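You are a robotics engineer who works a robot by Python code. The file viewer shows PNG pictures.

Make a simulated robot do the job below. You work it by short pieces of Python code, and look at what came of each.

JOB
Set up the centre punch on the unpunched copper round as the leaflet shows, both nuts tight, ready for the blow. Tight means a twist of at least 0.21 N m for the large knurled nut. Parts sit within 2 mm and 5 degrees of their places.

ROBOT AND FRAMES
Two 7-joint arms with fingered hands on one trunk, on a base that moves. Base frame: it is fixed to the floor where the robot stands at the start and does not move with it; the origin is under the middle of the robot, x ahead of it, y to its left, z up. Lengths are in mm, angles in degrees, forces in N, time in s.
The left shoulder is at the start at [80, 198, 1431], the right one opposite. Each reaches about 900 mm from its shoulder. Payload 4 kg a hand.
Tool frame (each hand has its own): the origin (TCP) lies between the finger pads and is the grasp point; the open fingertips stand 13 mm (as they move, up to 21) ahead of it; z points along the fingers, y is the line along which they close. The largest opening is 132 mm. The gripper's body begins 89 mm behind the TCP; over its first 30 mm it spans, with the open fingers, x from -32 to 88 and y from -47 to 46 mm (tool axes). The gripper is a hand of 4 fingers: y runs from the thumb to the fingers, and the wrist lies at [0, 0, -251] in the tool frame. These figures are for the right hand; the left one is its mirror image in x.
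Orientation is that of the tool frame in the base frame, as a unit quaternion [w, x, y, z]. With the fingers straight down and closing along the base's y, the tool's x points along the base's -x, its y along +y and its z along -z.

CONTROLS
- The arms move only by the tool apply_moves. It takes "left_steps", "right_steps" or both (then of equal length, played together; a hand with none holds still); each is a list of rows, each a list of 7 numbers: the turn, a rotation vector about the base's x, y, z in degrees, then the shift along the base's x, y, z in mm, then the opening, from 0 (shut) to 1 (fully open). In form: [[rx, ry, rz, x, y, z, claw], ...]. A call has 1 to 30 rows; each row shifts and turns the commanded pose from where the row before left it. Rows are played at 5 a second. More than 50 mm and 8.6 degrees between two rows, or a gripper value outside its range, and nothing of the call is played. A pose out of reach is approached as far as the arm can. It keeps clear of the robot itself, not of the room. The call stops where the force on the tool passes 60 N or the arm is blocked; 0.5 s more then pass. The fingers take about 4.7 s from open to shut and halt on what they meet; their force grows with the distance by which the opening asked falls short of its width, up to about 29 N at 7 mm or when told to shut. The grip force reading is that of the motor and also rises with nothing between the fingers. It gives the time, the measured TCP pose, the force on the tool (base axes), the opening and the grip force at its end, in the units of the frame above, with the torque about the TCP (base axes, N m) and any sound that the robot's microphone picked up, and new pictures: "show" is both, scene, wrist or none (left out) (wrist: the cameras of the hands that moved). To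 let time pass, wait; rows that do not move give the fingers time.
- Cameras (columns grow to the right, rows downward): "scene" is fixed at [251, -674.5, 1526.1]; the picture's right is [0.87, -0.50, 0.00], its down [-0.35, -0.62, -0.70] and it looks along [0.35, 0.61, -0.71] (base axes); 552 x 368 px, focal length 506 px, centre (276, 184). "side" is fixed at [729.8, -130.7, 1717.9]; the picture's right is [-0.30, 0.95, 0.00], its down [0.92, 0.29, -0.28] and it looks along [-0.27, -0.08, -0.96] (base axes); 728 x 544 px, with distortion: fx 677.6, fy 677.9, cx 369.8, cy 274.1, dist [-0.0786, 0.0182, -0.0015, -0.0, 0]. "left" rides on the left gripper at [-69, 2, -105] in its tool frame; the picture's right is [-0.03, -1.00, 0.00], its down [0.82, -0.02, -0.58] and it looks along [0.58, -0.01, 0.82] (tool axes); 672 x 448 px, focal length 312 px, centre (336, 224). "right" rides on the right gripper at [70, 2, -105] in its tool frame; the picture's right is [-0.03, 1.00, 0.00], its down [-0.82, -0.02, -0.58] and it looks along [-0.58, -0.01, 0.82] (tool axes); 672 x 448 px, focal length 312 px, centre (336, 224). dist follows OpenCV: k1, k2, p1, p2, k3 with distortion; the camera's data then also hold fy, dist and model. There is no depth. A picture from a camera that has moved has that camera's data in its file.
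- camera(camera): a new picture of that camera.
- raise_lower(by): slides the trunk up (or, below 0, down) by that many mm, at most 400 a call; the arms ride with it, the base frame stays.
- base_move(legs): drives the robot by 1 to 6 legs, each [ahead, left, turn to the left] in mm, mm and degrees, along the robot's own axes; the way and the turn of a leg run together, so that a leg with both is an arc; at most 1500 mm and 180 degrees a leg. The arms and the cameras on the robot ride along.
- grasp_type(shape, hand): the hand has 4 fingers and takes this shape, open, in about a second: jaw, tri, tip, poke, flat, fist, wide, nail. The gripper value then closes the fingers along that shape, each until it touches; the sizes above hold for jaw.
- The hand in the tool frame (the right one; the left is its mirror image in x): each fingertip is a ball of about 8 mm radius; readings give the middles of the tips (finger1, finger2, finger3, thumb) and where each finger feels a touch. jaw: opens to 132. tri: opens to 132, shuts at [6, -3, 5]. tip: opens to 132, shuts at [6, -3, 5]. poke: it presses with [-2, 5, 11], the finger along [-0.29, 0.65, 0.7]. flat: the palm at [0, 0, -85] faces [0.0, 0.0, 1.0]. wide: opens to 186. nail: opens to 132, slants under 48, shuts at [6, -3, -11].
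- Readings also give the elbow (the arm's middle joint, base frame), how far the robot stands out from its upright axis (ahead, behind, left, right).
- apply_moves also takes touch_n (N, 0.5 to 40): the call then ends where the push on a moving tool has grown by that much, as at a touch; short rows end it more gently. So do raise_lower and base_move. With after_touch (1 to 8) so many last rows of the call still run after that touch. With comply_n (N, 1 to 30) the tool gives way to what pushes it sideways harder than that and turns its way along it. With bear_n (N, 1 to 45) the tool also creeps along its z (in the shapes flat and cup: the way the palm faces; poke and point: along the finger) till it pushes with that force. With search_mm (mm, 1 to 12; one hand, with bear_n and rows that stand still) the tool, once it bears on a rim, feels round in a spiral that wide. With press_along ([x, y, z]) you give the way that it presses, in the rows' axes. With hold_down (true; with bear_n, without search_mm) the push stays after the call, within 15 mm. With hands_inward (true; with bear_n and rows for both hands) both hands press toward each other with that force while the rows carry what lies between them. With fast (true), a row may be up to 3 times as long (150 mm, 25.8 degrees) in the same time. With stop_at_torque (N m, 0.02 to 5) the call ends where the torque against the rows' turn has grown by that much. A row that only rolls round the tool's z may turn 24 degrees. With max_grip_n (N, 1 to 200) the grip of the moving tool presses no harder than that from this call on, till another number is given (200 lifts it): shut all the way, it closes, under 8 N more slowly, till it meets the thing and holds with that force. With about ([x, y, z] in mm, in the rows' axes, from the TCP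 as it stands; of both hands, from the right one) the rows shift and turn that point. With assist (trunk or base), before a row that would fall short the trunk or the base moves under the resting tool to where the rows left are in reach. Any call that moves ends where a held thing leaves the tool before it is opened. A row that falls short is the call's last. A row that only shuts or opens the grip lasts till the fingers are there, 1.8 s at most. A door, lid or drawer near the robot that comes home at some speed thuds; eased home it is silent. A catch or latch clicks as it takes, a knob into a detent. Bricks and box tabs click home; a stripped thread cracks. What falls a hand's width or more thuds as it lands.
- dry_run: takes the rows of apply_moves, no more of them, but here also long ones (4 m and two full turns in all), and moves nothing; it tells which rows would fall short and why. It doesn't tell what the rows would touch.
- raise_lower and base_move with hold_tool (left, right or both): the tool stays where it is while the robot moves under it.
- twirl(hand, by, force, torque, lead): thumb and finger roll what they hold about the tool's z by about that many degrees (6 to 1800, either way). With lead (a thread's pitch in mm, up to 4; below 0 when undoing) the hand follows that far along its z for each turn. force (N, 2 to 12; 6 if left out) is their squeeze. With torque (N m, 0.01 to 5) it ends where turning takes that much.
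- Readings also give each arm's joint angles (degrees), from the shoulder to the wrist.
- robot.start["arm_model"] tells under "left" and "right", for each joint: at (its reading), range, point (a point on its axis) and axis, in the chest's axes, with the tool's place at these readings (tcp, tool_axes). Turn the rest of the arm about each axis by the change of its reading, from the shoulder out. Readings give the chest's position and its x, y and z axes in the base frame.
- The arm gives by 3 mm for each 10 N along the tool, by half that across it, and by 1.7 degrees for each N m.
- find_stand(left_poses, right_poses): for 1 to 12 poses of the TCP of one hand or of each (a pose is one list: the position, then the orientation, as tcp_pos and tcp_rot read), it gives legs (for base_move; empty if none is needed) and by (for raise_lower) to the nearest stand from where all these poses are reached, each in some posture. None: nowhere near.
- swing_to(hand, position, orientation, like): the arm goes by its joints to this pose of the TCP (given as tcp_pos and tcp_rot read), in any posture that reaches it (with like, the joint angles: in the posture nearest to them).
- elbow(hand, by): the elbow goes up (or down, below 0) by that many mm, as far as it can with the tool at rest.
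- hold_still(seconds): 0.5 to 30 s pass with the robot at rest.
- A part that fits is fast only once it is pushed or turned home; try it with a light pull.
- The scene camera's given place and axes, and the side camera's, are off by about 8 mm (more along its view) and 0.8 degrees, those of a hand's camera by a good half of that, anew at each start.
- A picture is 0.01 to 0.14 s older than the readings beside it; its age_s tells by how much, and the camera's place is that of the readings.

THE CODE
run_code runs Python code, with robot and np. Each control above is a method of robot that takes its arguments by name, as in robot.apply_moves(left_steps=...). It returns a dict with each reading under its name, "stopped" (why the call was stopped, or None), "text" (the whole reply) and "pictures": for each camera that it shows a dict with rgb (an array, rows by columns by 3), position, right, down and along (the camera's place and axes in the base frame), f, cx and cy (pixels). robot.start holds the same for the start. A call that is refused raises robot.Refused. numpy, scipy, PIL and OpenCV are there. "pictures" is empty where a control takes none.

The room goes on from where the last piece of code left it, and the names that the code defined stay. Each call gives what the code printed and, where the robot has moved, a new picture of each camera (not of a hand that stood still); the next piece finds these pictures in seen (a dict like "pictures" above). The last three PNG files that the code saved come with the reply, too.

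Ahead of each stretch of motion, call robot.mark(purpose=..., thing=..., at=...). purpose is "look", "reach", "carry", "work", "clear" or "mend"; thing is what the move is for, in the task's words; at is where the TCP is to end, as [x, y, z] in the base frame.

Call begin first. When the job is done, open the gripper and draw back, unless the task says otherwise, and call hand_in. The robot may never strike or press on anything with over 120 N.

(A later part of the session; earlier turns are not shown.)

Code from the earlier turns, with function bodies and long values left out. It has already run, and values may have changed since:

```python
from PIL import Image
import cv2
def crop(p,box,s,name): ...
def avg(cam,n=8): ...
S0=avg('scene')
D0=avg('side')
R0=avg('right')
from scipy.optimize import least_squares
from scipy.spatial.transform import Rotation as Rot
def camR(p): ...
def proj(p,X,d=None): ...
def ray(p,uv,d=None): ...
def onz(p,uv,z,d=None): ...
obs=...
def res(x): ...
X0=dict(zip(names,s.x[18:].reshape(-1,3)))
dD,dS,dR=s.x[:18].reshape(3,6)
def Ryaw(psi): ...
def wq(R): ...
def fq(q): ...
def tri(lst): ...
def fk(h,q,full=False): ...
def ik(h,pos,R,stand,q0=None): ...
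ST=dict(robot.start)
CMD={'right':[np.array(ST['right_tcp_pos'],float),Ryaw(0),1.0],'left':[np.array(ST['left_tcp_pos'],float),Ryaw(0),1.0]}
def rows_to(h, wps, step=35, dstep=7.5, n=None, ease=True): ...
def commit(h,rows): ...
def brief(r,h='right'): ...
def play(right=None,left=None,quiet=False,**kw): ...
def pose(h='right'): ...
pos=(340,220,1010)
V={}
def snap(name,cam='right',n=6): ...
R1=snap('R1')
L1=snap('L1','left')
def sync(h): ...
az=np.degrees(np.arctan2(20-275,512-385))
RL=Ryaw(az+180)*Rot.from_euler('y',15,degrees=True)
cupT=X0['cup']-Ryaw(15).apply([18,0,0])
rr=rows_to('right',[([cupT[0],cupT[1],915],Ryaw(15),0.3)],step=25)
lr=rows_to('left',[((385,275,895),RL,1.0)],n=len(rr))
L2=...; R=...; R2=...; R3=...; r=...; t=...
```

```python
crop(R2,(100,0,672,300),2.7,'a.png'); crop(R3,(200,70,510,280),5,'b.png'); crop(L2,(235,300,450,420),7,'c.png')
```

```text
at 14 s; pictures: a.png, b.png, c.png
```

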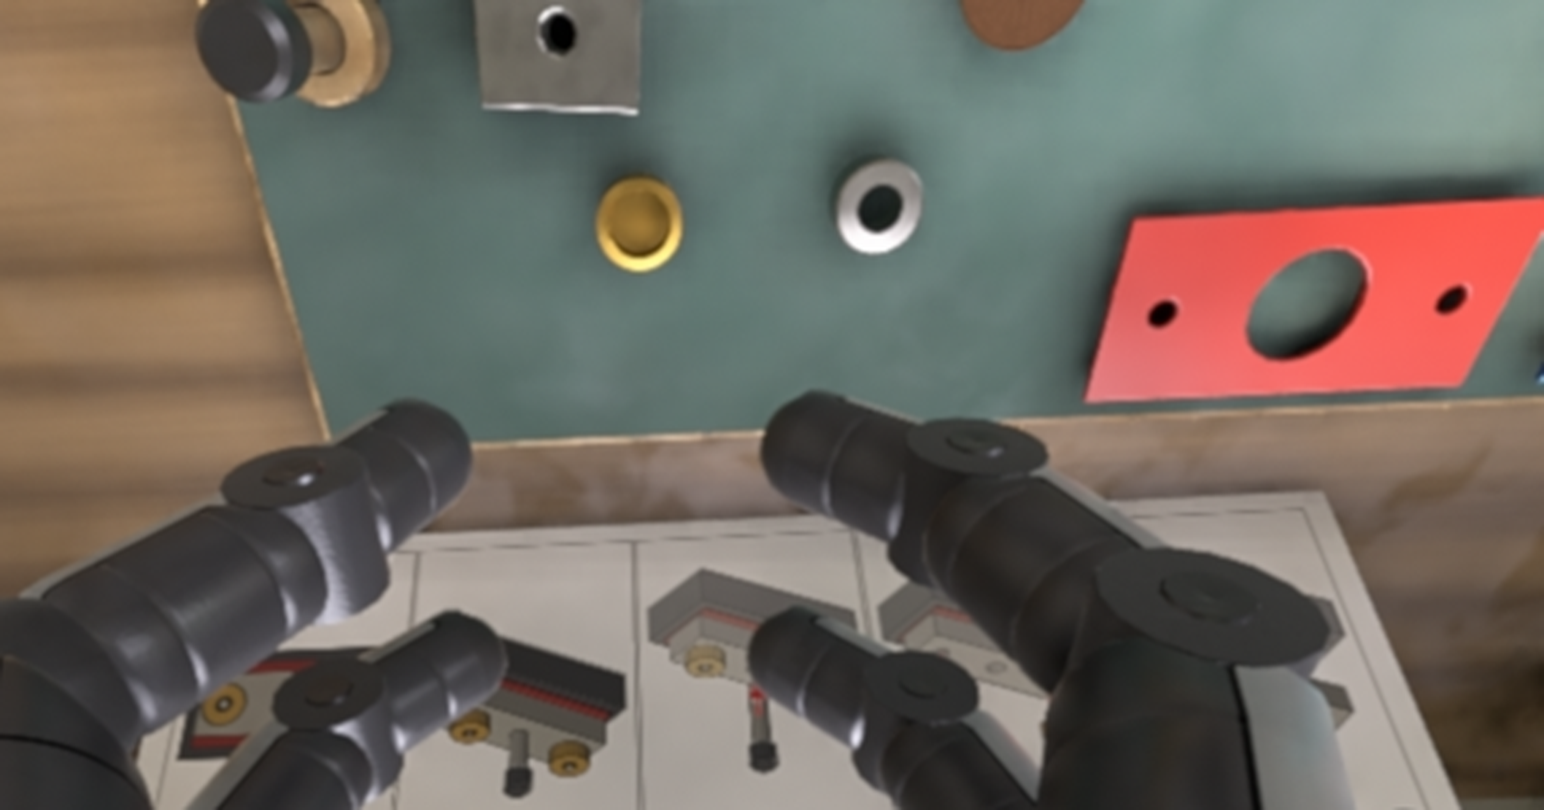

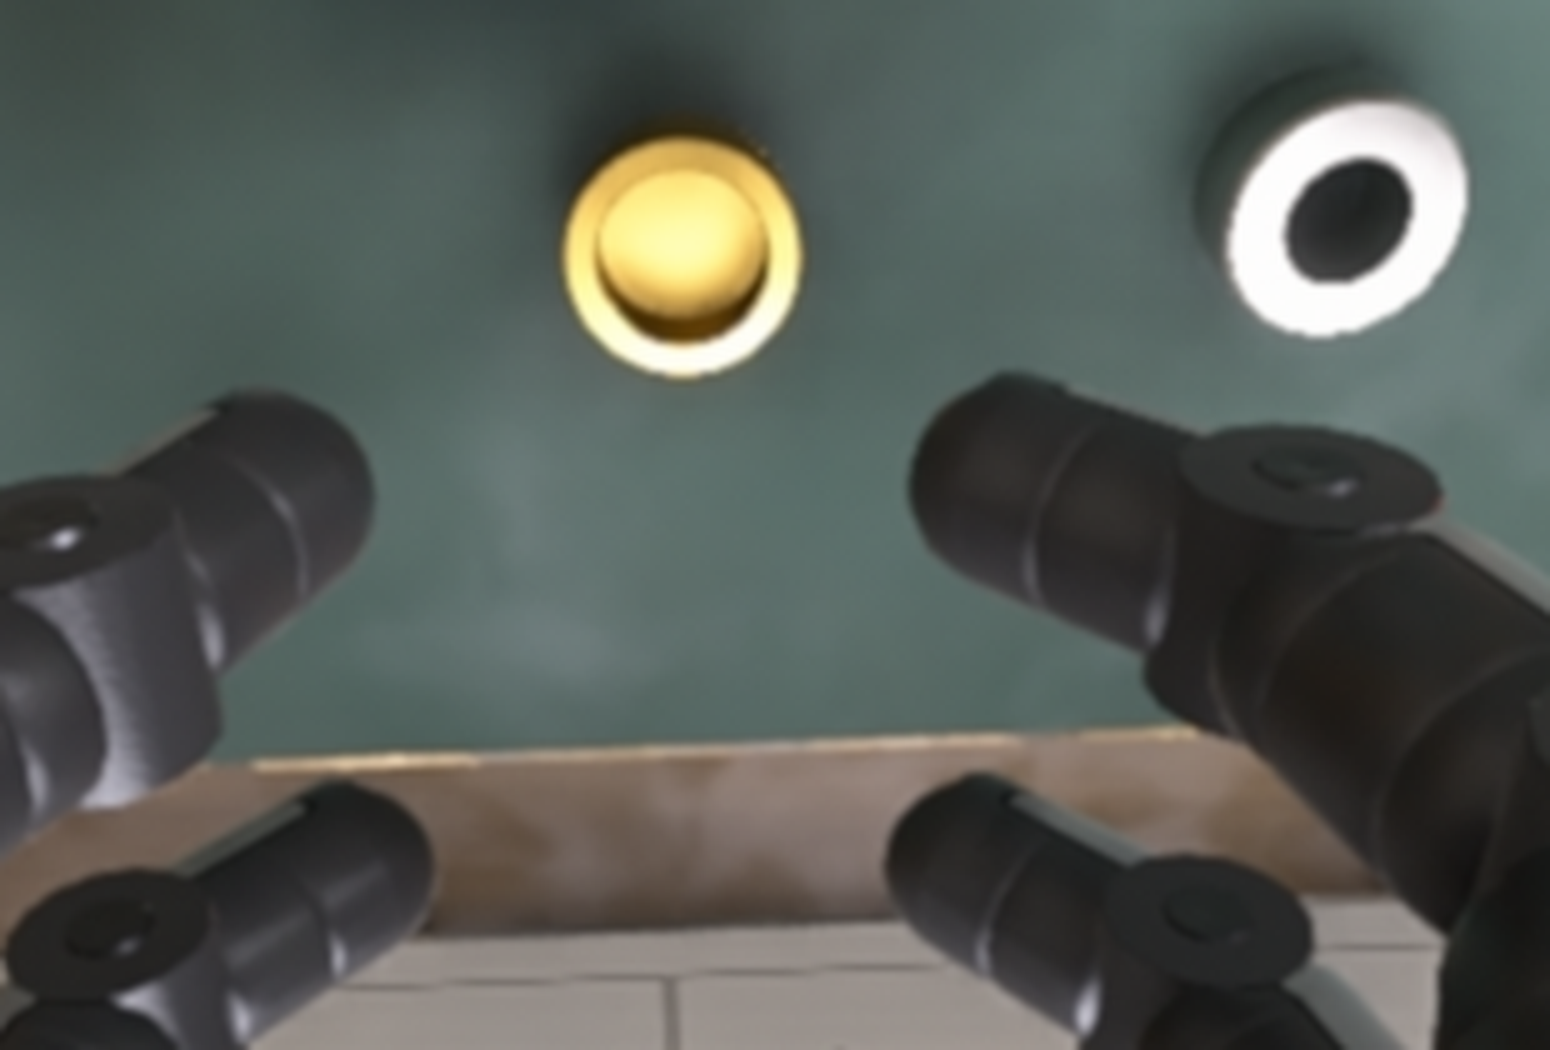

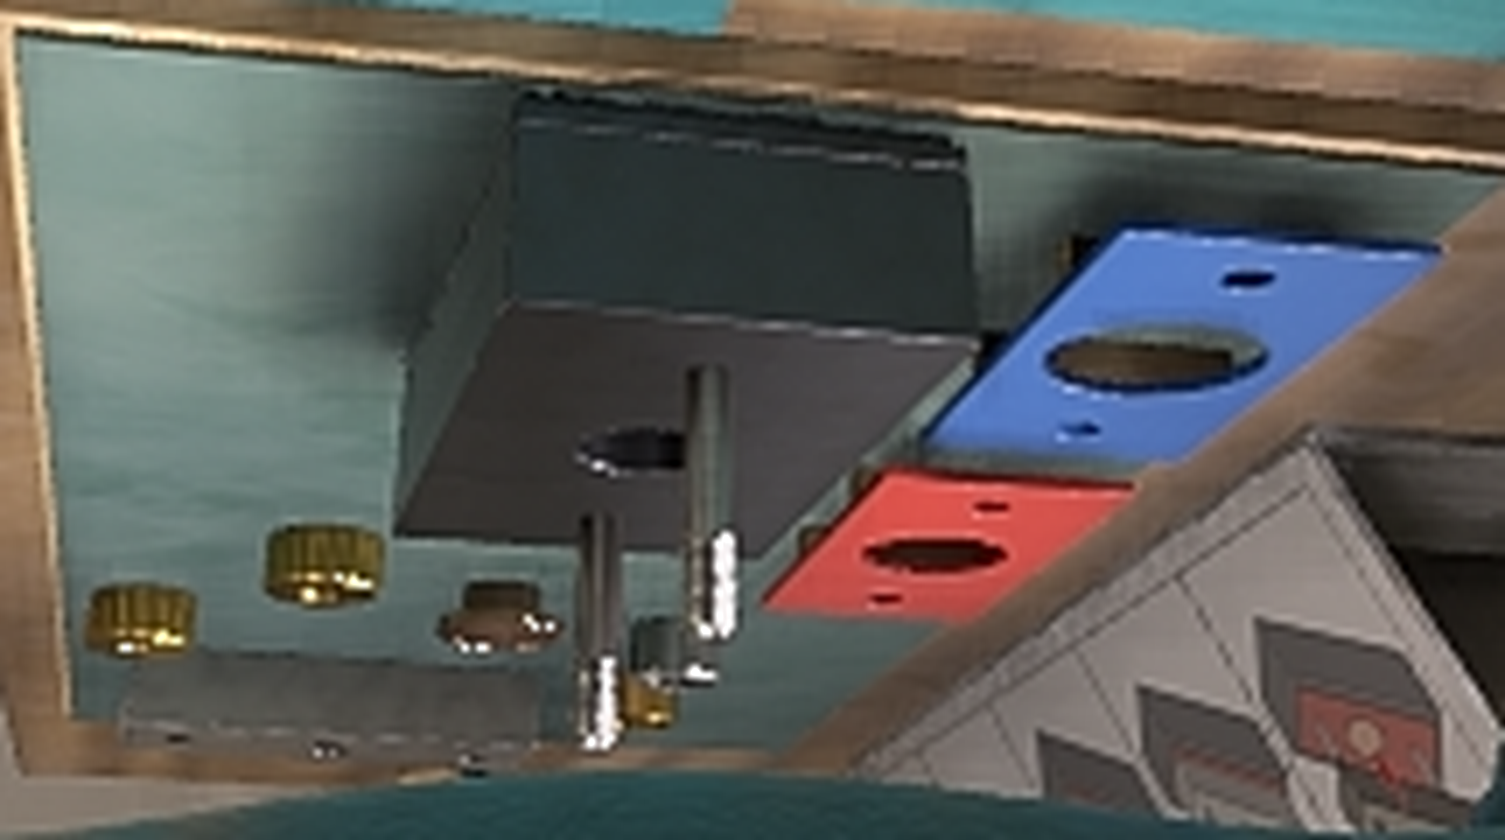

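```python
from scipy.ndimage import map_coordinates, gaussian_filter
def samp(img,uv):
    return np.stack([map_coordinates(img[...,c],[uv[...,1]-0.5,uv[...,0]-0.5],order=1,mode='nearest') for c in range(3)],-1)
def edge_pts(p,uv,nrm,w=3,sign=0):
    s=np.arange(-w,w+.01,0.1); G=uv[:,None,:]+s[None,:,None]*nrm[:,None,:]
    a=samp(p['f64'],G+0.6*nrm[:,None,:]); b=samp(p['f64'],G-0.6*nrm[:,None,:])
    g=np.linalg.norm(a-b,axis=2) if sign==0 else np.clip(sign*(a-b).sum(2),0,None)
    out=[];mag=[]
    for i in range(len(uv)):
        j=g[i].argmax(); m=(abs(s-s[j])<1.3); ww=np.clip(g[i]-0.6*g[i,j],0,None)*m
        out.append(uv[i]+nrm[i]*(ww@s)/(ww.sum()+1e-9)); mag.append(g[i,j])
    return np.array(out),np.array(mag)
def fitcirc(p,c,r,d=None,w=3,arc=None,sign=0,fixr=False,it=3,thr=6):
    c=np.array(c,float); th=np.radians(np.arange(0,360,5) if arc is None else np.concatenate([np.arange(a,b,3) for a,b in arc]))
    e=np.c_[np.cos(th),np.sin(th),0*th]
    for k in range(it):
        uv=proj(p,c+r*e,d); t=proj(p,c+r*np.c_[np.cos(th+.01),np.sin(th+.01),0*th],d)-uv
        n=np.c_[t[:,1],-t[:,0]]; n/=np.linalg.norm(n,axis=1,keepdims=True); n*=np.sign(((uv-proj(p,c,d))*n).sum(1))[:,None]
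        q,m=edge_pts(p,uv,n,w if k==0 else min(w,2),sign); ok=(m>thr)&(q[:,1]>1)&(q[:,0]>1)
        W=onz(p,q[ok],c[2],d)
        s=least_squares(lambda x:np.hypot(W[:,0]-x[0],W[:,1]-x[1])-(r if fixr else x[2]),[c[0],c[1],r],loss='soft_l1',f_scale=0.1)
        c[:2]=s.x[:2]; r=r if fixr else s.x[2]
    return dict(c=c,r=r,rms=float(np.median(abs(s.fun))),uv=proj(p,c,d)[0],pts=q[ok])
def show(p,box,s,name,pts=(),curves=()):
    im=Image.fromarray(p['rgb']).crop(box); im=np.array(im.resize((int(im.width*s),int(im.height*s)),Image.BICUBIC))
    cols=[(255,0,0),(0,255,0),(0,128,255),(255,0,255),(0,255,255),(255,255,0)]
    for i,q in enumerate(pts):
        for u in np.atleast_2d(q): cv2.circle(im,tuple(int(round(x)) for x in (u-box[:2])*s),2,cols[i%6],-1)
    for i,q in enumerate(curves): cv2.polylines(im,[np.round((q-box[:2])*s).astype(np.int32)],True,cols[(i+1)%6],1,cv2.LINE_AA)
    Image.fromarray(im).save(name)
def circ(c,r):
    th=np.radians(np.arange(0,360,6)); return np.array(c)+r*np.c_[np.cos(th),np.sin(th),0*th]
OB={'D0':obs['side'],'S0':obs['scene'],'R0':obs['right']}
def addobs(v,dct,s,o): OB.setdefault(v,{}).update({k:np.array(x)/s+o for k,x in dct.items()})
addobs('R1',dict(nutA=(953,144),cop=(1106,547),cup=(697,771),die=(971,748),b1=(546,279),b2=(571,477),b3=(590,645),bc1=(430,198),bc2=(648,190),bc3=(687,702),bc4=(510,703)),4.5,[170,80])
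addobs('R2',dict(cup=(639,224),die=(879,207),b3=(557,31),r1=(1163,313),r2=(1307,305),r3=(1452,299),rc1=(1134,218),rc4=(1086,401),rc3=(1461,385),punch=(238,45)),2.7,[100,0])
addobs('R3',dict(cup=(683,262),die=(1347,223)),5,[200,70]); addobs('R3',dict(b3=(288,18),r1=(616,164.5),rc1=(608,118),rc4=(568,207)),1,[0,0])
addobs('L1',dict(nutB=(297,860),cop=(459,898),die=(624,932),bore=(590,437),s2=(709,447),s1=(607,717),k1=(368,643),k2=(445,205),k3=(886,160),rc1=(692,805)),6,[350,170])
addobs('L2',dict(k1=(394,532),k2=(507,303),k3=(977,343),k4=(757,556),u3=(1248,279),u2=(1156,360),u1=(1078,430),r3=(992,506),r2=(935,556),r1=(885,599),rc1=(762,607),s2=(712,634),s1=(599,745)),7,[235,300])
addobs('D0',dict(k2=(1501,267),k3=(1505,461)),4,[190,265])
DM={'side':dD,'scene':dS,'right':dR,'left':np.zeros(6)}
for v,ks in dict(R1=['cup','cop','nutA'],R2=['cup','die','r2','r1','r3'],R3=['cup','die','r1']).items():
    for k in ks:
        c=onz(V[v],OB[v][k],X0[k][2],dR)[0]; f=fitcirc(V[v],c,dict(cup=12.4,die=12.5,cop=16.5,nutA=14,r2=17,r1=4.5,r3=4.5)[k],dR)
        print(v,k,f['c'],round(f['r'],2),round(f['rms'],2),f['uv']-OB[v][k]); OB[v][k]=f['uv']
TC=dict(position=np.array([69.8,1.6,-105]),right=np.array([-.0252,.9997,0.0005]),down=np.array([-.8160,-.0203,-.5777]),along=np.array([-.5775,-.0150,.8162]),f=311.8,cx=336.,cy=224.)
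TIPS=[([18,-28.1,5.3],np.array([272,492])/5+[200,70]),([18,27.9,5.3],np.array([1010,476])/5+[200,70]),([-18,-28.1,5.3],np.array([347,868])/5+[200,70]),([-18,27.9,5.3],np.array([972,860])/5+[200,70])]
for X,uv in TIPS: print(proj(TC,X)[0],uv)
XM=dict(X0); XM['k2']=np.array([461,73,780.]);XM['k3']=np.array([529,92,780.])
def BA(usetips=True):
    cn=list(DM); vs=[v for v in OB if V[v]['cam'] in('left','right')]; ks=[k for k in XM if sum(k in OB[v] for v in OB)>1]
    def un(x): return dict(zip(cn,x[:24].reshape(4,6))),dict(zip(vs,x[24:24+6*len(vs)].reshape(-1,6))),dict(zip(ks,x[24+6*len(vs):].reshape(-1,3)))
    def f(x):
        dm,dv,X=un(x); out=[dm[c]/((.55 if c in('left','right') else 1)*np.array([4,4,7,.5,.5,.5])) for c in cn]+[dv[v]/np.array([.6,.6,.6,.08,.08,.08]) for v in vs]
        for v in OB:
            kk=[k for k in OB[v] if k in X]
            out.append(((proj(V[v],[X[k] for k in kk],dm[V[v]['cam']]+dv.get(v,0))-np.array([OB[v][k] for k in kk]))/0.3).ravel())
        if usetips: out.append(((proj(TC,[t[0] for t in TIPS],dm['right'])-np.array([t[1] for t in TIPS]))/1.0).ravel())
        return np.concatenate(out)
    s=least_squares(f,np.concatenate([DM[c] for c in cn]+[np.zeros(6*len(vs))]+[XM[k] for k in ks]),loss='soft_l1',f_scale=2,max_nfev=30)
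    return (*un(s.x),s.cost)
for ut in (False,True):
    dm,dv,X,c=BA(ut); print(ut,c,dm,X['cup'],X['bore'])
print(dv)
for k in X: print(k,X[k])
```

```text
R1 cup [ 660.5  -290.64  760.28] 10.53 0.45 [ 0.37 -1.75]
R1 cop [ 584.72 -210.86  759.95] 17.11 0.15 [0.08 0.28]
R1 nutA [ 505.86 -266.09  760.76] 14.06 0.08 [0.22 0.59]
R2 cup [ 660.97 -291.09  760.28] 12.25 0.07 [0.19 0.62]
R2 die [ 640.49 -226.58  762.16] 11.88 0.12 [0.48 0.47]
R2 r2 [636.36 -90.35 760.38] 16.44 0.08 [-0.26  0.76]
R2 r1 [ 648.39 -130.78  759.82] 3.87 0.05 [-0.06  0.46]
R2 r3 [624.49 -49.11 760.31] 3.88 0.03 [-0.04  0.49]
R3 cup [ 662.42 -291.48  760.28] 12.34 0.03 [-0.05  0.02]
R3 die [ 642.18 -226.35  762.16] 11.78 0.06 [-0.06  0.17]
R3 r1 [ 649.71 -130.11  759.82] 4.19 0.04 [-1.03  1.78]
[262.63 170.  ] [254.4 168.4]
[408.12 166.66] [402.  165.2]
[275.44 242.83] [269.4 243.6]
[399.46 240.42] [394.4 242. ]
False 56.446097137268914 {'side': array([ 0.26, -3.36,  2.3 ,  0.11,  0.29,  0.29]), 'scene': array([ 1.2 , -0.51,  4.7 ,  0.21, -0.11, -0.28]), 'right': array([ 0.1 , -1.42,  2.03,  0.33,  0.24,  0.14]), 'left': array([ 0.98,  2.27,  0.45,  0.03, -0.07, -0.1 ])} [ 662.55 -291.72  760.71] [511.45  16.74 781.8 ]
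True 59.70390736163439 {'side': array([ 1.08, -2.95,  3.62,  0.13,  0.18,  0.36]), 'scene': array([ 0.71, -1.7 ,  7.92,  0.17, -0.05, -0.28]), 'right': array([ 3.05, -0.73,  2.24,  0.29,  0.19,  0.14]), 'left': array([ 1.38,  1.93, -1.15, -0.01, -0.09, -0.05])} [ 662.19 -288.61  761.32] [511.2   19.04 782.66]
{'R0': array([-0.12,  0.01, -0.11, -0.01,  0.01,  0.01]), 'R1': array([-0.42, -0.09, -0.56,  0.01,  0.01,  0.07]), 'R2': array([ 0.15,  0.03,  0.84,  0.03,  0.  , -0.  ]), 'R3': array([ 0.24, -0.08, -0.04,  0.  ,  0.01, -0.06]), 'L1': array([-0.16, -0.18, -0.02,  0.05, -0.06,  0.04]), 'L2': array([ 0.26,  0.32, -0.01, -0.05,  0.05, -0.04])}
nutA [ 506.46 -264.83  762.09]
nutB [ 527.53 -186.45  762.66]
cop [ 584.36 -210.25  761.5 ]
cup [ 662.19 -288.61  761.32]
die [ 642.09 -225.23  763.95]
b1 [ 540.51 -335.4   771.1 ]
b2 [ 581.89 -327.    770.38]
b3 [ 622.59 -318.5   771.06]
punch [ 637.55 -376.41  815.41]
r1 [ 649.67 -131.06  761.35]
r2 [637.87 -91.05 761.48]
r3 [626.25 -50.53 761.3 ]
u1 [610.41   3.   761.42]
u2 [598.69  43.16 761.21]
u3 [586.95  83.54 761.26]
bore [511.2   19.04 782.66]
s1 [522.69 -21.54 817.36]
s2 [501.46  58.78 817.3 ]
rc1 [ 627.96 -153.96  760.99]
rc2 [595.5  -42.58 760.87]
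rc3 [647.3  -27.92 761.58]
rc4 [ 679.56 -138.67  761.17]
k1 [494.21 -51.84 781.89]
k4 [560.89 -34.27 781.57]
bc1 [ 529.65 -357.88  769.81]
bc2 [ 521.26 -319.17  769.62]
bc3 [ 633.67 -295.78  772.7 ]
bc4 [ 641.74 -334.71  771.62]
k2 [461.51  72.66 782.45]
k3 [528.08  90.15 782.52]
at 14 s; pictures: none, as the robot has not moved
```

```python
DM,DV,X,c=BA(True); XM.update(X)
def tip_edges(p,C,d,r=8,span=(-45,40)):
    o,_=ray(TC,[336,224],d); C=np.array(C,float); a=C-o; L=np.linalg.norm(a); a/=L
    e1=np.array([0,-np.sign(C[1]),0.45]); e1=e1-a*(e1@a); e1/=np.linalg.norm(e1); e2=np.cross(a,e1); e2*=np.sign(e2[0])
    th=np.radians(np.arange(span[0],span[1],6)); rr=r*L/np.sqrt(L*L-r*r)
    uv=proj(TC,C+rr*(np.cos(th)[:,None]*e1+np.sin(th)[:,None]*e2),d); n=uv-proj(TC,C,d); n/=np.linalg.norm(n,axis=1,keepdims=True)
    q,m=edge_pts(p,uv,n,3,sign=1); return q[m>15],uv
TE=[]
for v,y in (('R0',73.95),('R1',36.35),('R2',28.05),('R3',28.05)):
    qs=[];us=[]
    for sx in(1,-1):
        for sy in (1,-1):
            C=[18*sx,y*sy,5.3]; q,u=tip_edges(V[v],C,DM['right']); TE.append((C,q)); qs.append(q);us.append(u)
    if v=='R0': show(V[v],(80,130,580,290),3,'a.png',[np.vstack(qs),np.vstack(us)])
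    if v=='R3': show(V[v],(220,130,440,270),7,'b.png',[np.vstack(qs),np.vstack(us)])
def tipres(d,r):
    out=[]
    for C,q in TE:
        if len(q)==0: continue
        o,v=ray(TC,q,d); out.append(np.linalg.norm(np.cross(v,np.array(C)-o),axis=1)-r)
    return np.concatenate(out)
s=least_squares(lambda x:np.r_[tipres(x[:6],x[6])/0.3,(x[3:6]-DM['right'][3:])/0.1],np.r_[DM['right'],8],loss='soft_l1')
print(s.x,np.median(abs(s.fun))*0.3)
```

```text
[ 3.23 -0.46  2.28 -0.02  0.22  0.19  7.77] 0.13291032606418618
at 14 s; pictures: a.png, b.png
```

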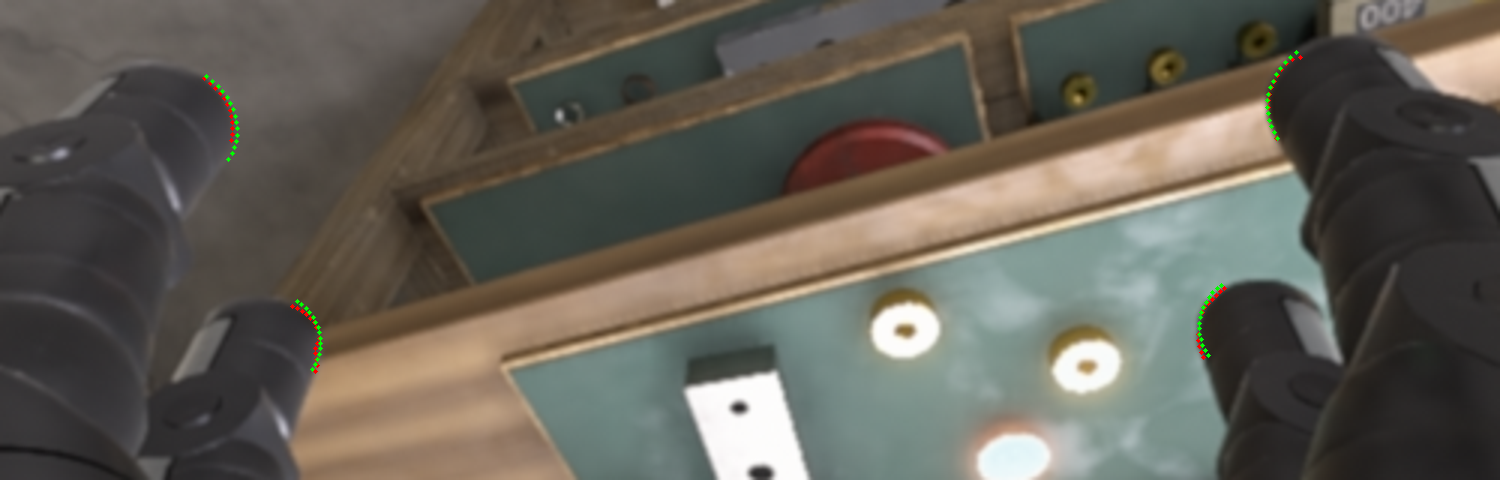

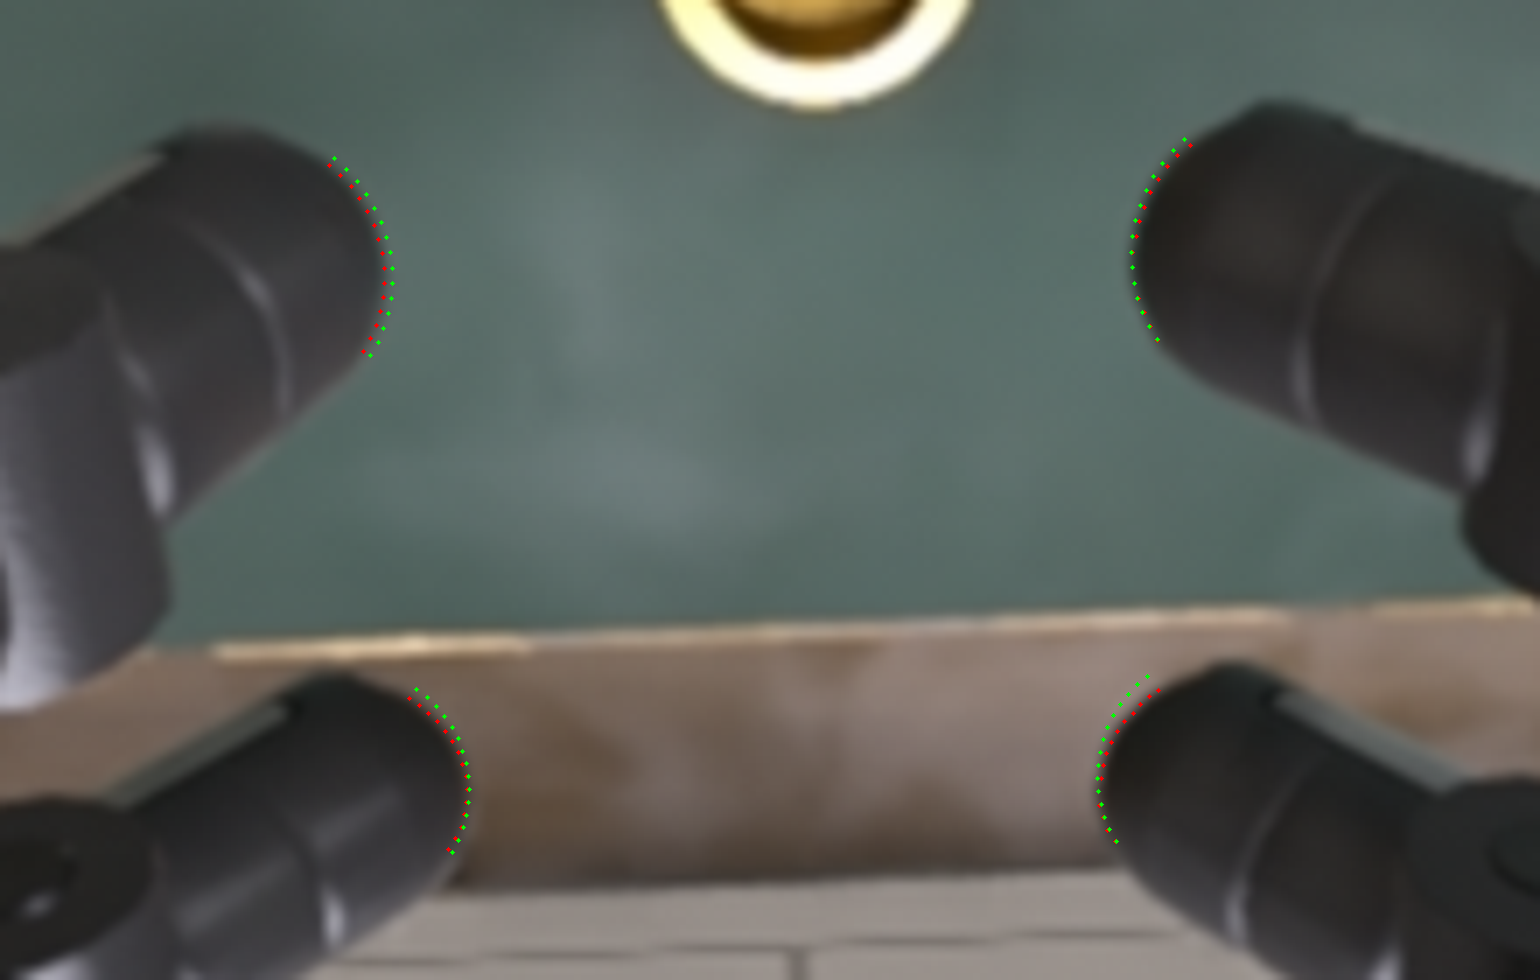

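```python
DM['right']=np.array([3.15,-0.6,2.25,0.17,0.2,0.16]); dR=DM['right']
def tcam(t,R,p=None):
    q=dict(p or {}); q.update(f=311.8,cx=336.,cy=224.,position=np.array(t)+R.apply(TC['position']))
    for k in('right','down','along'): q[k]=R.apply(TC[k])
    return q
def ccam(p): return tcam(CMD['right'][0],CMD['right'][1],p)
f=fitcirc(ccam(R3),XM['cup'],12.3,dR); print(f['c'],f['r']); f2=fitcirc(R3,XM['cup'],12.3,dR); print(f2['c'])
def go(*wps,h='right',step=35,dstep=7.5,n=None,hold=0,**kw):
    rows=rows_to(h,wps,step,dstep,n); rows+=[[0,0,0,0,0,0,rows[-1][6]]]*hold
    return play(**{h:rows},**kw)
T=f['c']-Ryaw(15).apply([18,0,0]); T[2]=764.5
robot.mark(purpose='reach',thing='brass slug cup',at=T.tolist())
r=go((T,Ryaw(15),0.26),step=12)
R4=snap('R4')
f=fitcirc(ccam(R4),XM['cup'],12.3,dR); print(f['c'],f['r'],CMD['right'][1].inv().apply(f['c']-CMD['right'][0]))
show(R4,(220,90,450,280),6,'a.png',[f['pts'],proj(TC,[[18,0,3],[18,0,5.3]],dR)])
```

```text
[ 661.93 -287.24  761.32] 12.10494758013515
[ 662.13 -288.94  761.32]
clock: 15.1
right_tcp_pos: [678.4, -283.8, 763.9]
right_tcp_rot: [0.001, -0.13, 0.991, -0.001]
right_ft_force: [0.1, 0.1, 1.0]
right_torque: [-0.01, 0.02, 0.0]
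right_gripper_width: 36.0
right_grasp_force: 0.0
right_shape: tip
right_fingertips: [[18.6, 25.5, 4.9], [-17.8, 24.9, 5.1], [-18.1, -25.3, 4.9], [18.3, -25.6, 5.6]]
right_touch: [[21.2, 24.4, 13.4], -, -, -]
right_joint angles: [8.2, 56.4, 3.5, 22.8, 30.5, -99.1, -82.8]
right joints allow a turn about the tool's z of: [260.0, -90.0]
chest position: [3.8, -0.2, 1237.8]
stops so far: 1
[ 662.4  -288.4   761.32] 10.68550725374701 [17.84 -1.25  3.18]
at 15 s; pictures: scene, right, side, a.png
```

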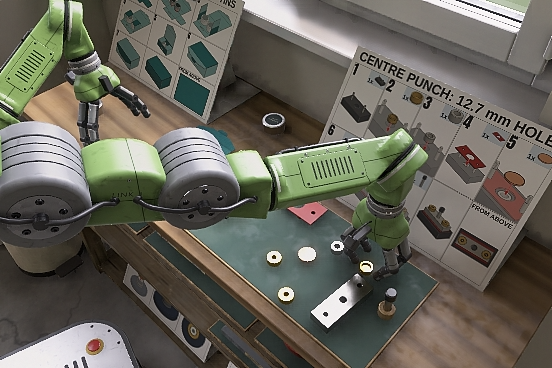

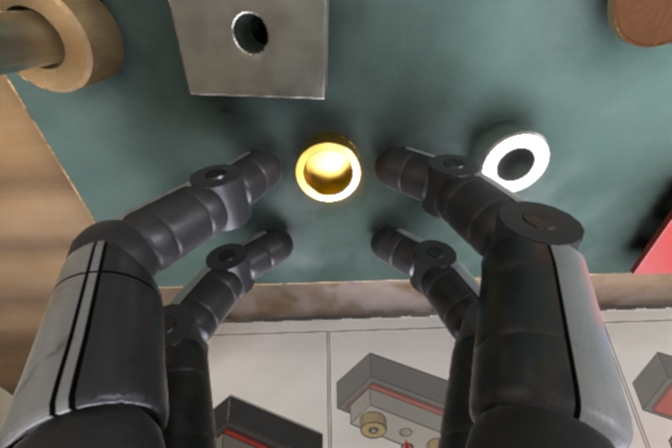

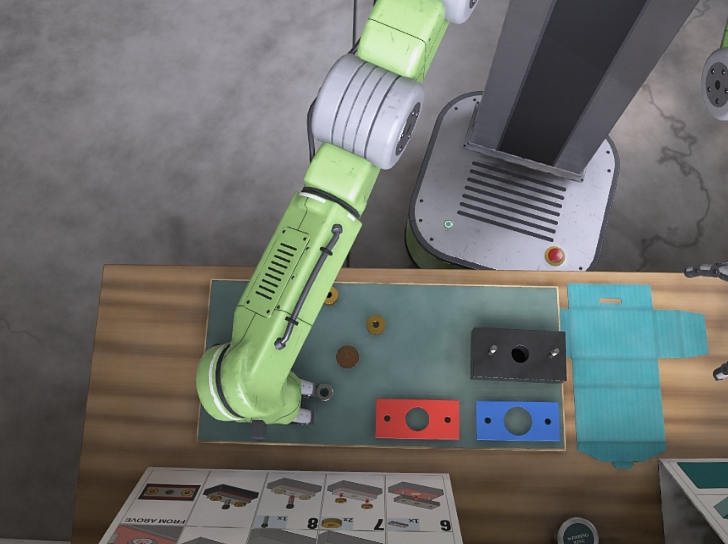

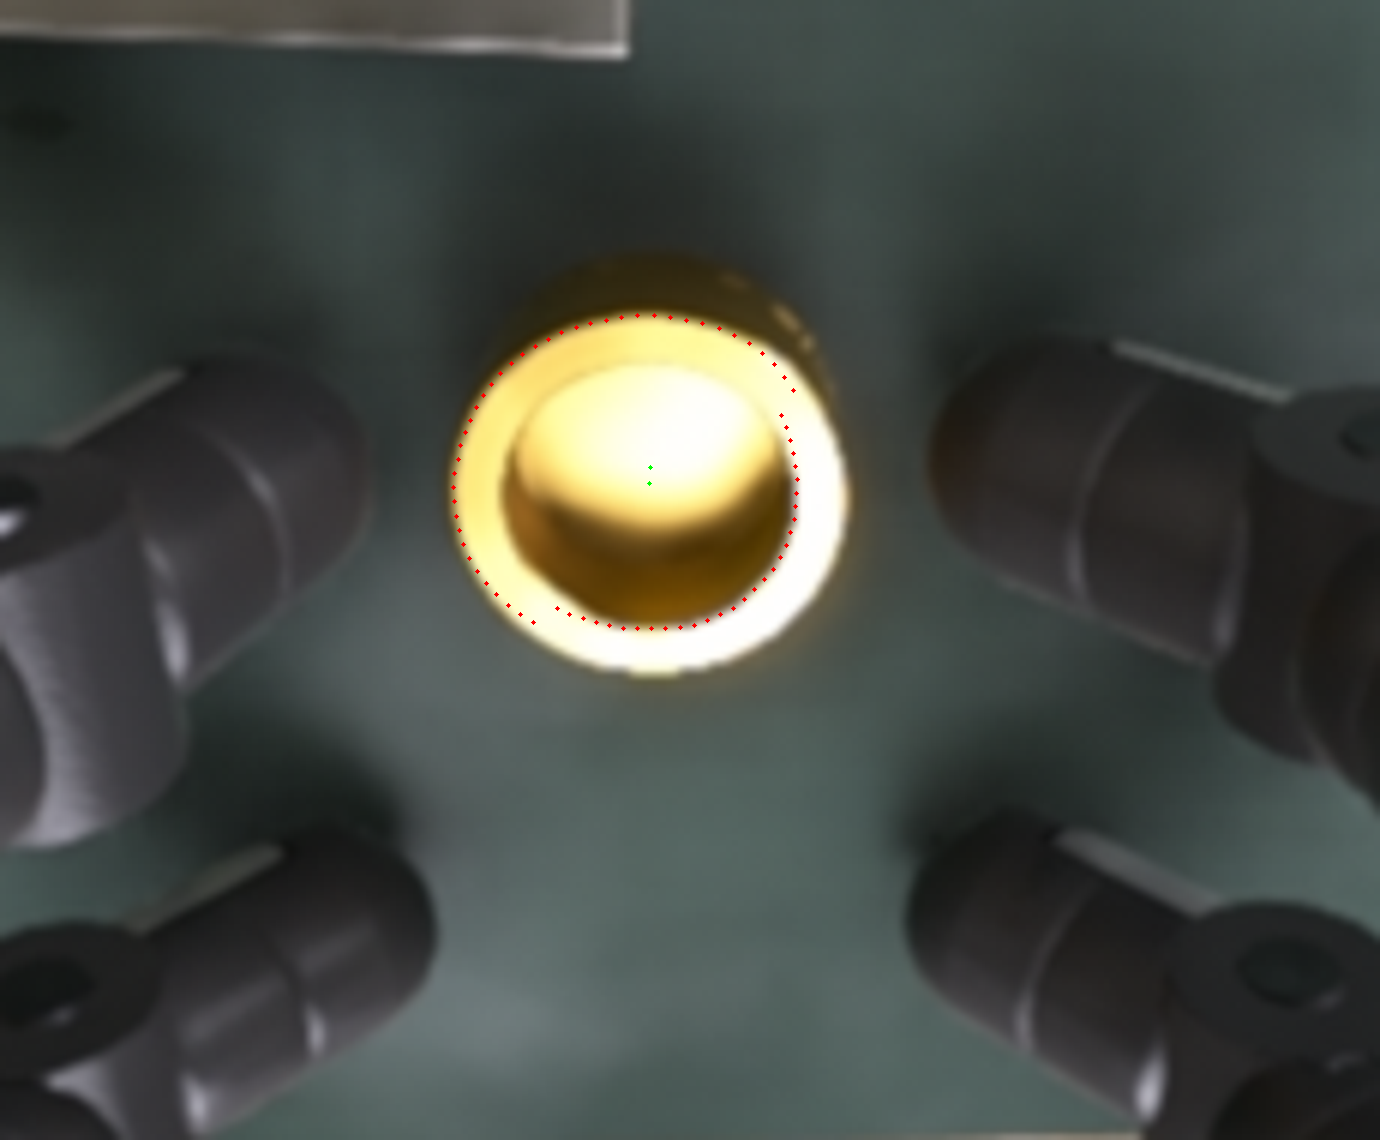

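```python
print(R4['position'],ccam(R4)['position'])
c4=ccam(R4)
for z in (761.3,762.3,763.3):
    c=onz(c4,np.array([650,492])/6+[220,90],z,dR)[0]
    f=fitcirc(c4,c,12.3,dR,sign=-1); fi=fitcirc(c4,f['c'],9.3,dR,sign=1,arc=[(-70,100)]); print(z,f['c'],f['r'],f['rms'],fi['c'],fi['r'],CMD['right'][1].inv().apply(f['c']-CMD['right'][0]))
OB['R4']={'cup':f['uv']}
g=fitcirc(c4,onz(c4,[516,162.5],765,dR)[0],11.8,dR,sign=-1,arc=[(30,260)]);print(g['c'],g['r'],g['rms']); OB['R4']['die']=g['uv']
show(R4,(280,120,380,215),13,'a.png',[f['pts']],[proj(c4,circ(f['c']-[0,0,h],12.2),dR) for h in(10,12,14)])
OB['R1']['cup']=np.array([697,771])/4.5+[170,80]
OB['R4']['b3']=np.array([249,32.]);OB['R4']['bc3']=np.array([324.7,99.3]);OB['R4']['bc4']=np.array([190,95.]); OB['R4']['rc4']=np.array([632,273.])
dm,dv,X,c=BA(True); print(c,dm['right'],dv,X['cup'],X['die'],X['b3'],X['r1'])
```

```text
[ 611.6 -300.4  869.1] [ 611.48 -299.1   869.5 ]
761.3 [ 663.43 -286.79  761.3 ] 12.251755100645795 0.026924341672499352 [ 663.24 -286.87  761.3 ] 9.09024898699812 [16.43  0.04  3.2 ]
762.3 [ 662.94 -286.88  762.3 ] 12.136235118617522 0.02669478936800118 [ 662.75 -286.96  762.3 ] 9.004356041297426 [16.92  0.08  2.2 ]
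763.3 [ 662.45 -286.96  763.3 ] 12.020715622418358 0.02647658316254553 [ 662.26 -287.04  763.3 ] 8.91846671636622 [17.42  0.13  1.2 ]
[ 642.58 -223.57  765.  ] 11.418138408317805 0.03345642241529667
63.5504855240864 [ 2.93 -0.87  2.25  0.36  0.15  0.12] {'R0': array([-0.11, -0.06, -0.03, -0.02,  0.01,  0.02]), 'R1': array([-0.45,  0.04, -0.33,  0.  , -0.  ,  0.08]), 'R2': array([ 0.11,  0.25,  0.8 ,  0.03,  0.01, -0.  ]), 'R3': array([ 0.36,  0.29, -0.02, -0.01,  0.05, -0.04]), 'L1': array([-0.22, -0.2 , -0.02,  0.05, -0.05,  0.04]), 'L2': array([ 0.33,  0.32, -0.02, -0.05,  0.04, -0.04]), 'R4': array([-0.08, -0.76, -0.28,  0.02, -0.04, -0.04])} [ 662.38 -288.53  762.41] [ 642.45 -225.01  764.25] [ 622.88 -318.42  771.24] [ 650.04 -130.75  761.39]
at 15 s; pictures: a.png
```

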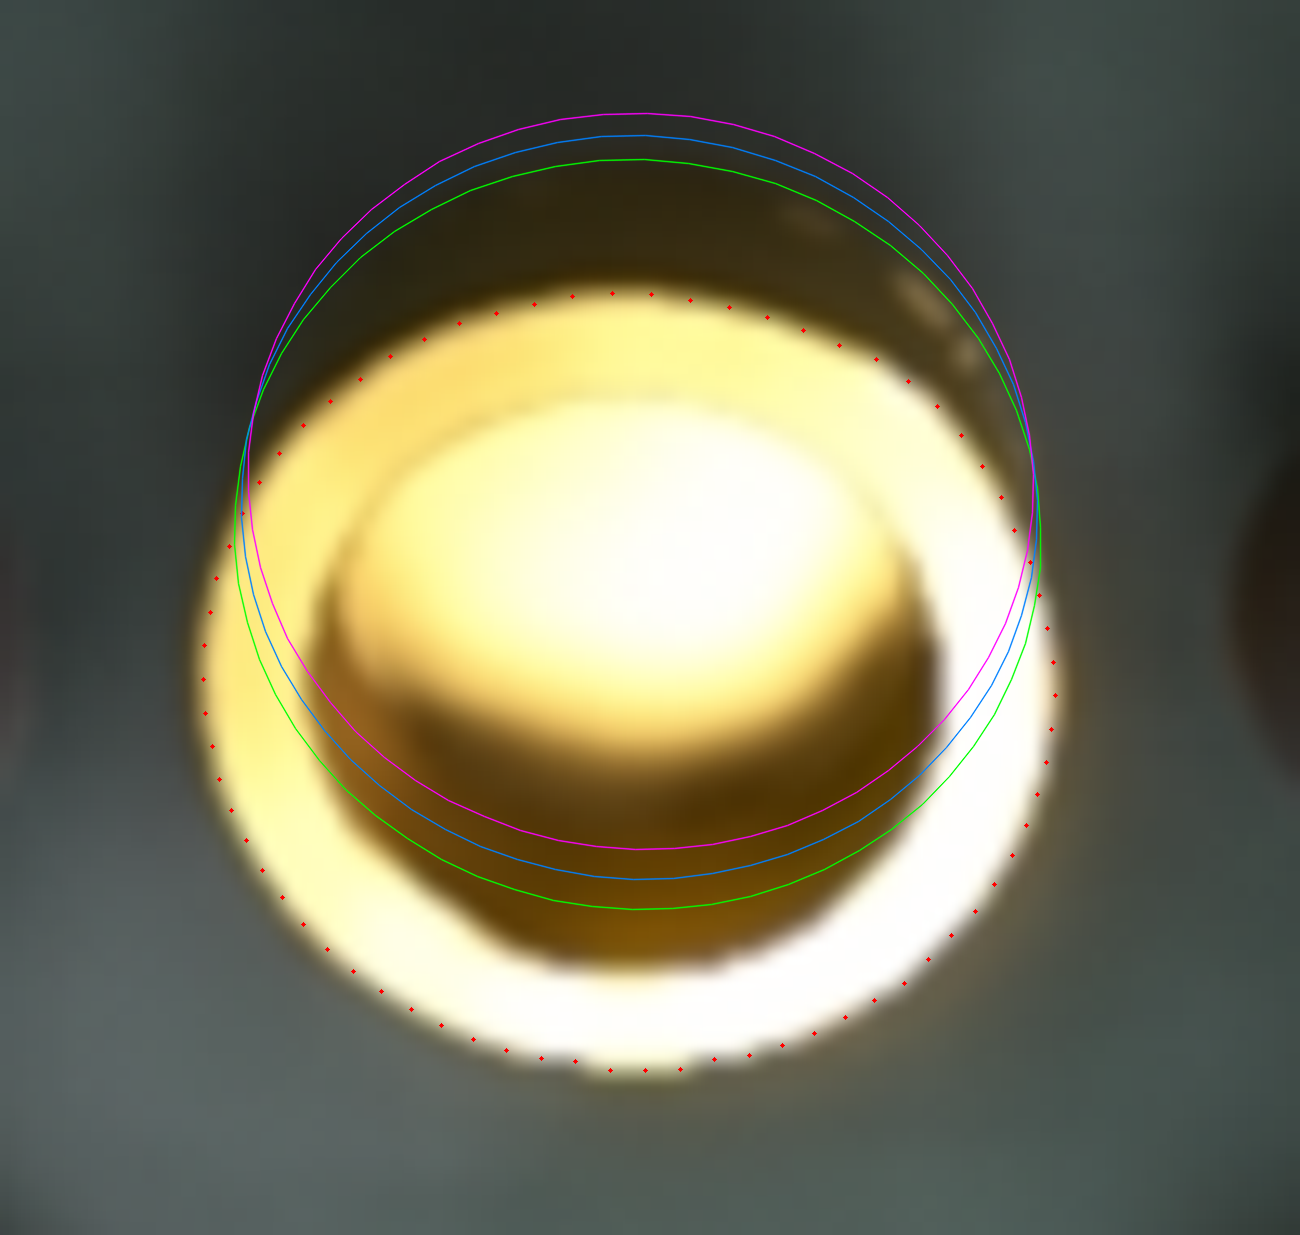

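```python
XM.update(X)
T=CMD['right'][0]+Ryaw(15).apply([-0.6,0,0])+[0,0,2.1]
robot.mark(purpose='reach',thing='brass slug cup',at=T.tolist())
rows=rows_to('right',[(T,None,0.22)],n=2)+[[0,0,0,0,0,0,0.145]]*3
r=play(right=rows,max_grip_n=14)
R5=snap('R5')
def tv(p): q=dict(p); q.update(TC); return q
f=fitcirc(tv(R5),[18,0,3.4],12,dR,sign=-1); print(f['c'],f['r'],f['rms'])
show(R5,(240,110,420,280),7,'a.png',[f['pts']])
```

```text
clock: 16.7
right_tcp_pos: [678.7, -281.7, 766.2]
right_tcp_rot: [0.001, -0.129, 0.992, -0.001]
right_ft_force: [-0.3, -0.3, 0.7]
right_mean force: [0.02, 0.08, 0.17]
right_torque: [-0.02, 0.02, -0.01]
right_gripper_width: 18.7
right_grasp_force: 3.8
right_shape: tip
right_fingertips: [[18.0, 17.4, 3.6], [-18.5, 6.6, 1.9], [-18.3, -7.1, 2.0], [18.3, -17.4, 5.2]]
right_touch: [[19.0, 11.4, 4.1], -, -, [18.1, -12.3, 5.4]]
right_joint angles: [8.1, 56.4, 3.8, 22.8, 30.6, -99.3, -82.6]
right joints allow a turn about the tool's z of: [260.0, -90.0]
chest position: [3.7, -0.3, 1237.7]
stops so far: 1
[18.04 -0.02  3.4 ] 12.068637808987509 0.037564888843230726
at 17 s; pictures: scene, right, side, a.png
```

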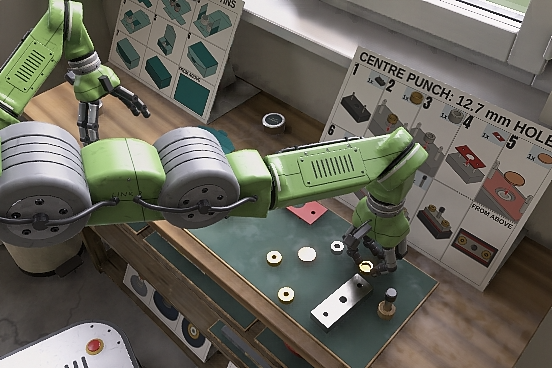

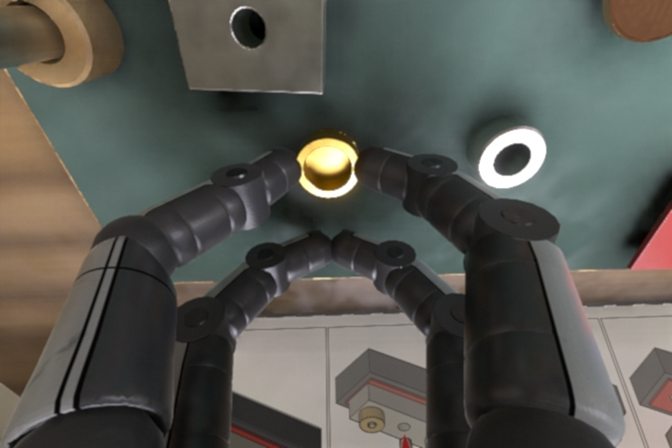

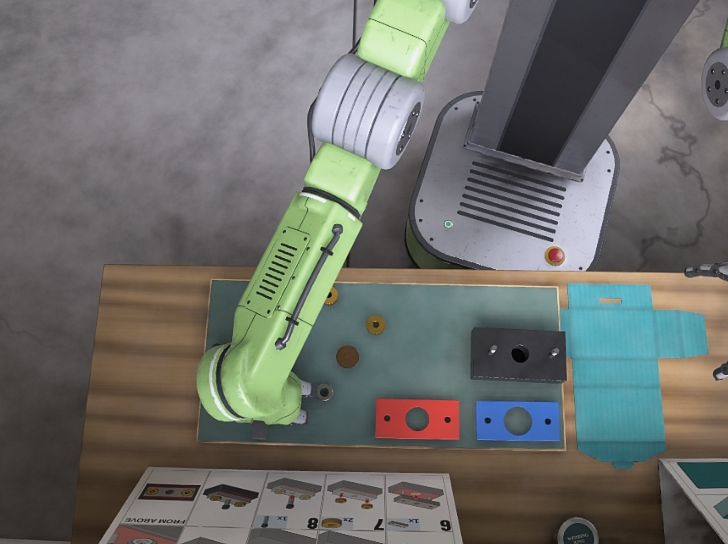

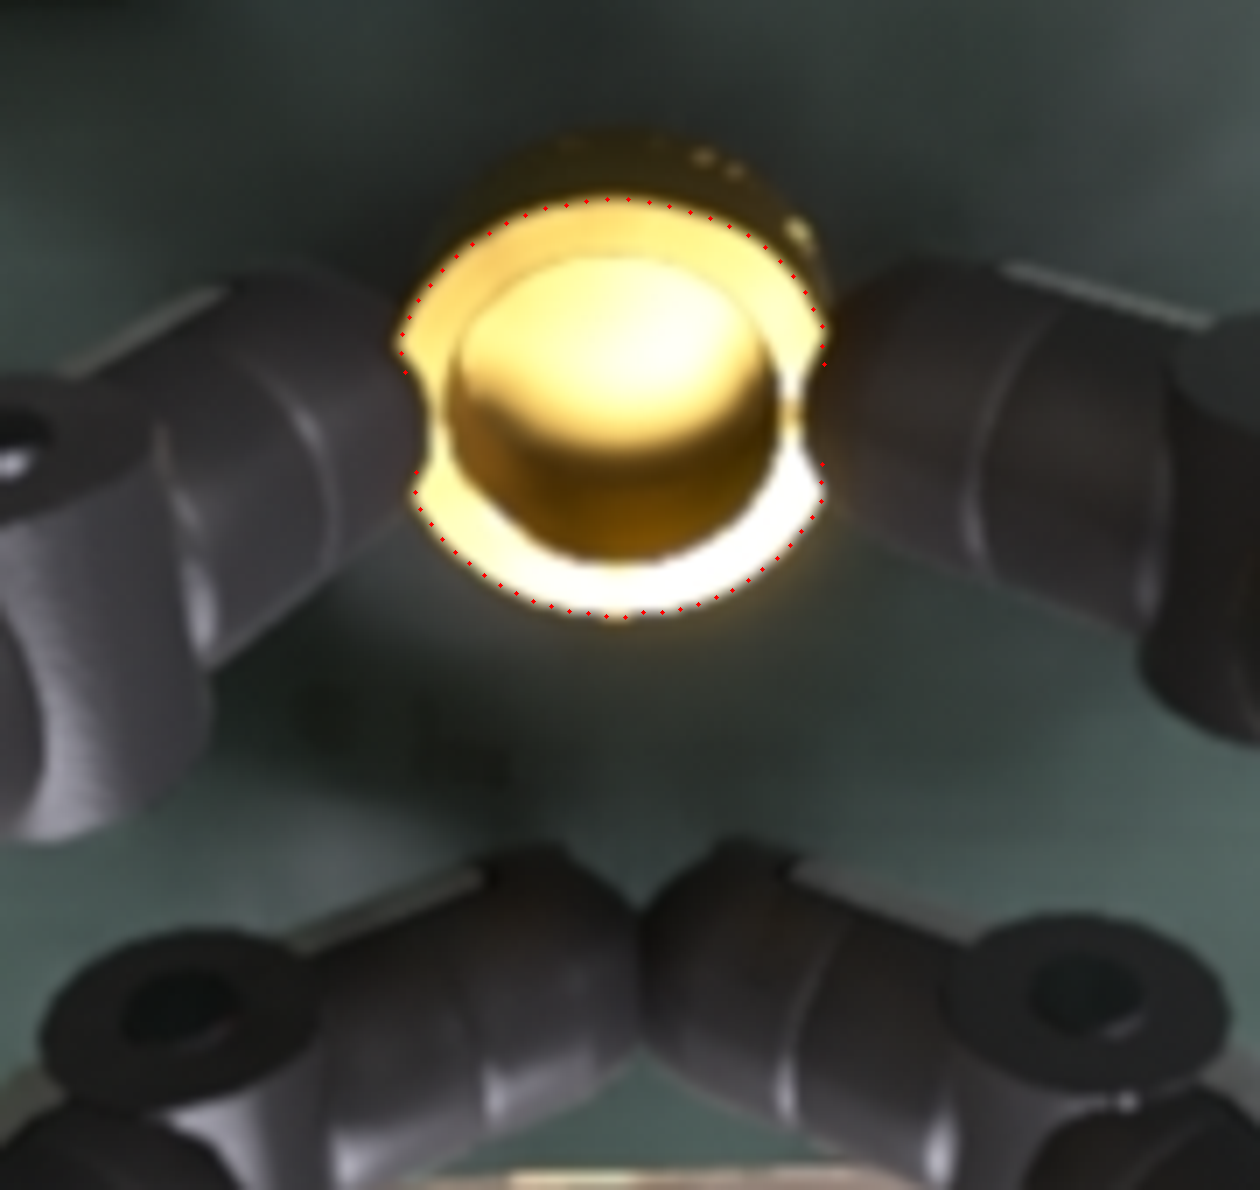

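```python
o,v=ray(TC,[(461.6,164),(441.4,253)],dR)
s=least_squares(lambda x:np.r_[np.cross(v[0],x-o),np.cross(v[1],x-[36,0,0]-o)],[28,40,-18]);print('DIP',s.x)
su=XM['s2']-XM['s1']; angS=np.degrees(np.arctan2(su[1],su[0])); print(angS,np.linalg.norm(su))
yawB=angS-180+np.degrees(np.arccos(18/41.7)); print(yawB)
p0=CMD['right'][0].copy(); T=XM['bore']-Ryaw(yawB).apply([18,0,0]); T[2]=842
robot.mark(purpose='carry',thing='brass slug cup',at=T.tolist())
rows=[[0,0,0,0,0,dz,0.145] for dz in(5,9,14)]
sv=[x for x in CMD['right']]; commit('right',rows)
rows+=rows_to('right',[(p0+[-8,15,55],Ryaw(13),None),(p0+[-35,65,80],Ryaw(8),None),(T,Ryaw(yawB),None)],step=30); CMD['right']=sv
r=play(right=rows)
R6=snap('R6'); L3=snap('L3','left')
f=fitcirc(tv(R6),[18,0,3.4],12,dR,sign=-1,arc=[(-65,65),(115,245)]); print(f['c'],f['r'],f['rms'])
show(R6,(180,10,500,280),4.5,'a.png',[f['pts']])
```

```text
DIP [ 27.38  41.85 -13.83]
104.83131662632755 83.15960013793116
-10.741299341679067
clock: 21.2
right_tcp_pos: [529.5, 13.7, 844.4]
right_tcp_rot: [0.0, 0.092, 0.996, 0.0]
right_ft_force: [0.4, 0.0, 0.0]
right_torque: [0.0, 0.0, 0.0]
right_gripper_width: 18.9
right_grasp_force: 0.3
right_shape: tip
right_fingertips: [[18.3, 19.1, 5.4], [-17.8, 16.2, 5.3], [-18.3, -15.8, 4.5], [18.3, -17.4, 5.2]]
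right_touch: [[18.8, 11.9, 6.0], -, -, [17.8, -11.3, 5.9]]
right_joint angles: [-25.2, 6.5, 65.2, 33.5, 48.9, -132.9, -5.2]
right joints allow a turn about the tool's z of: [180.0, -190.0]
chest position: [2.6, -0.1, 1237.1]
stops so far: 1
[18.82  0.52  3.4 ] 11.793941625883372 0.07488485391457544
at 21 s; pictures: scene, right, side, a.png
```

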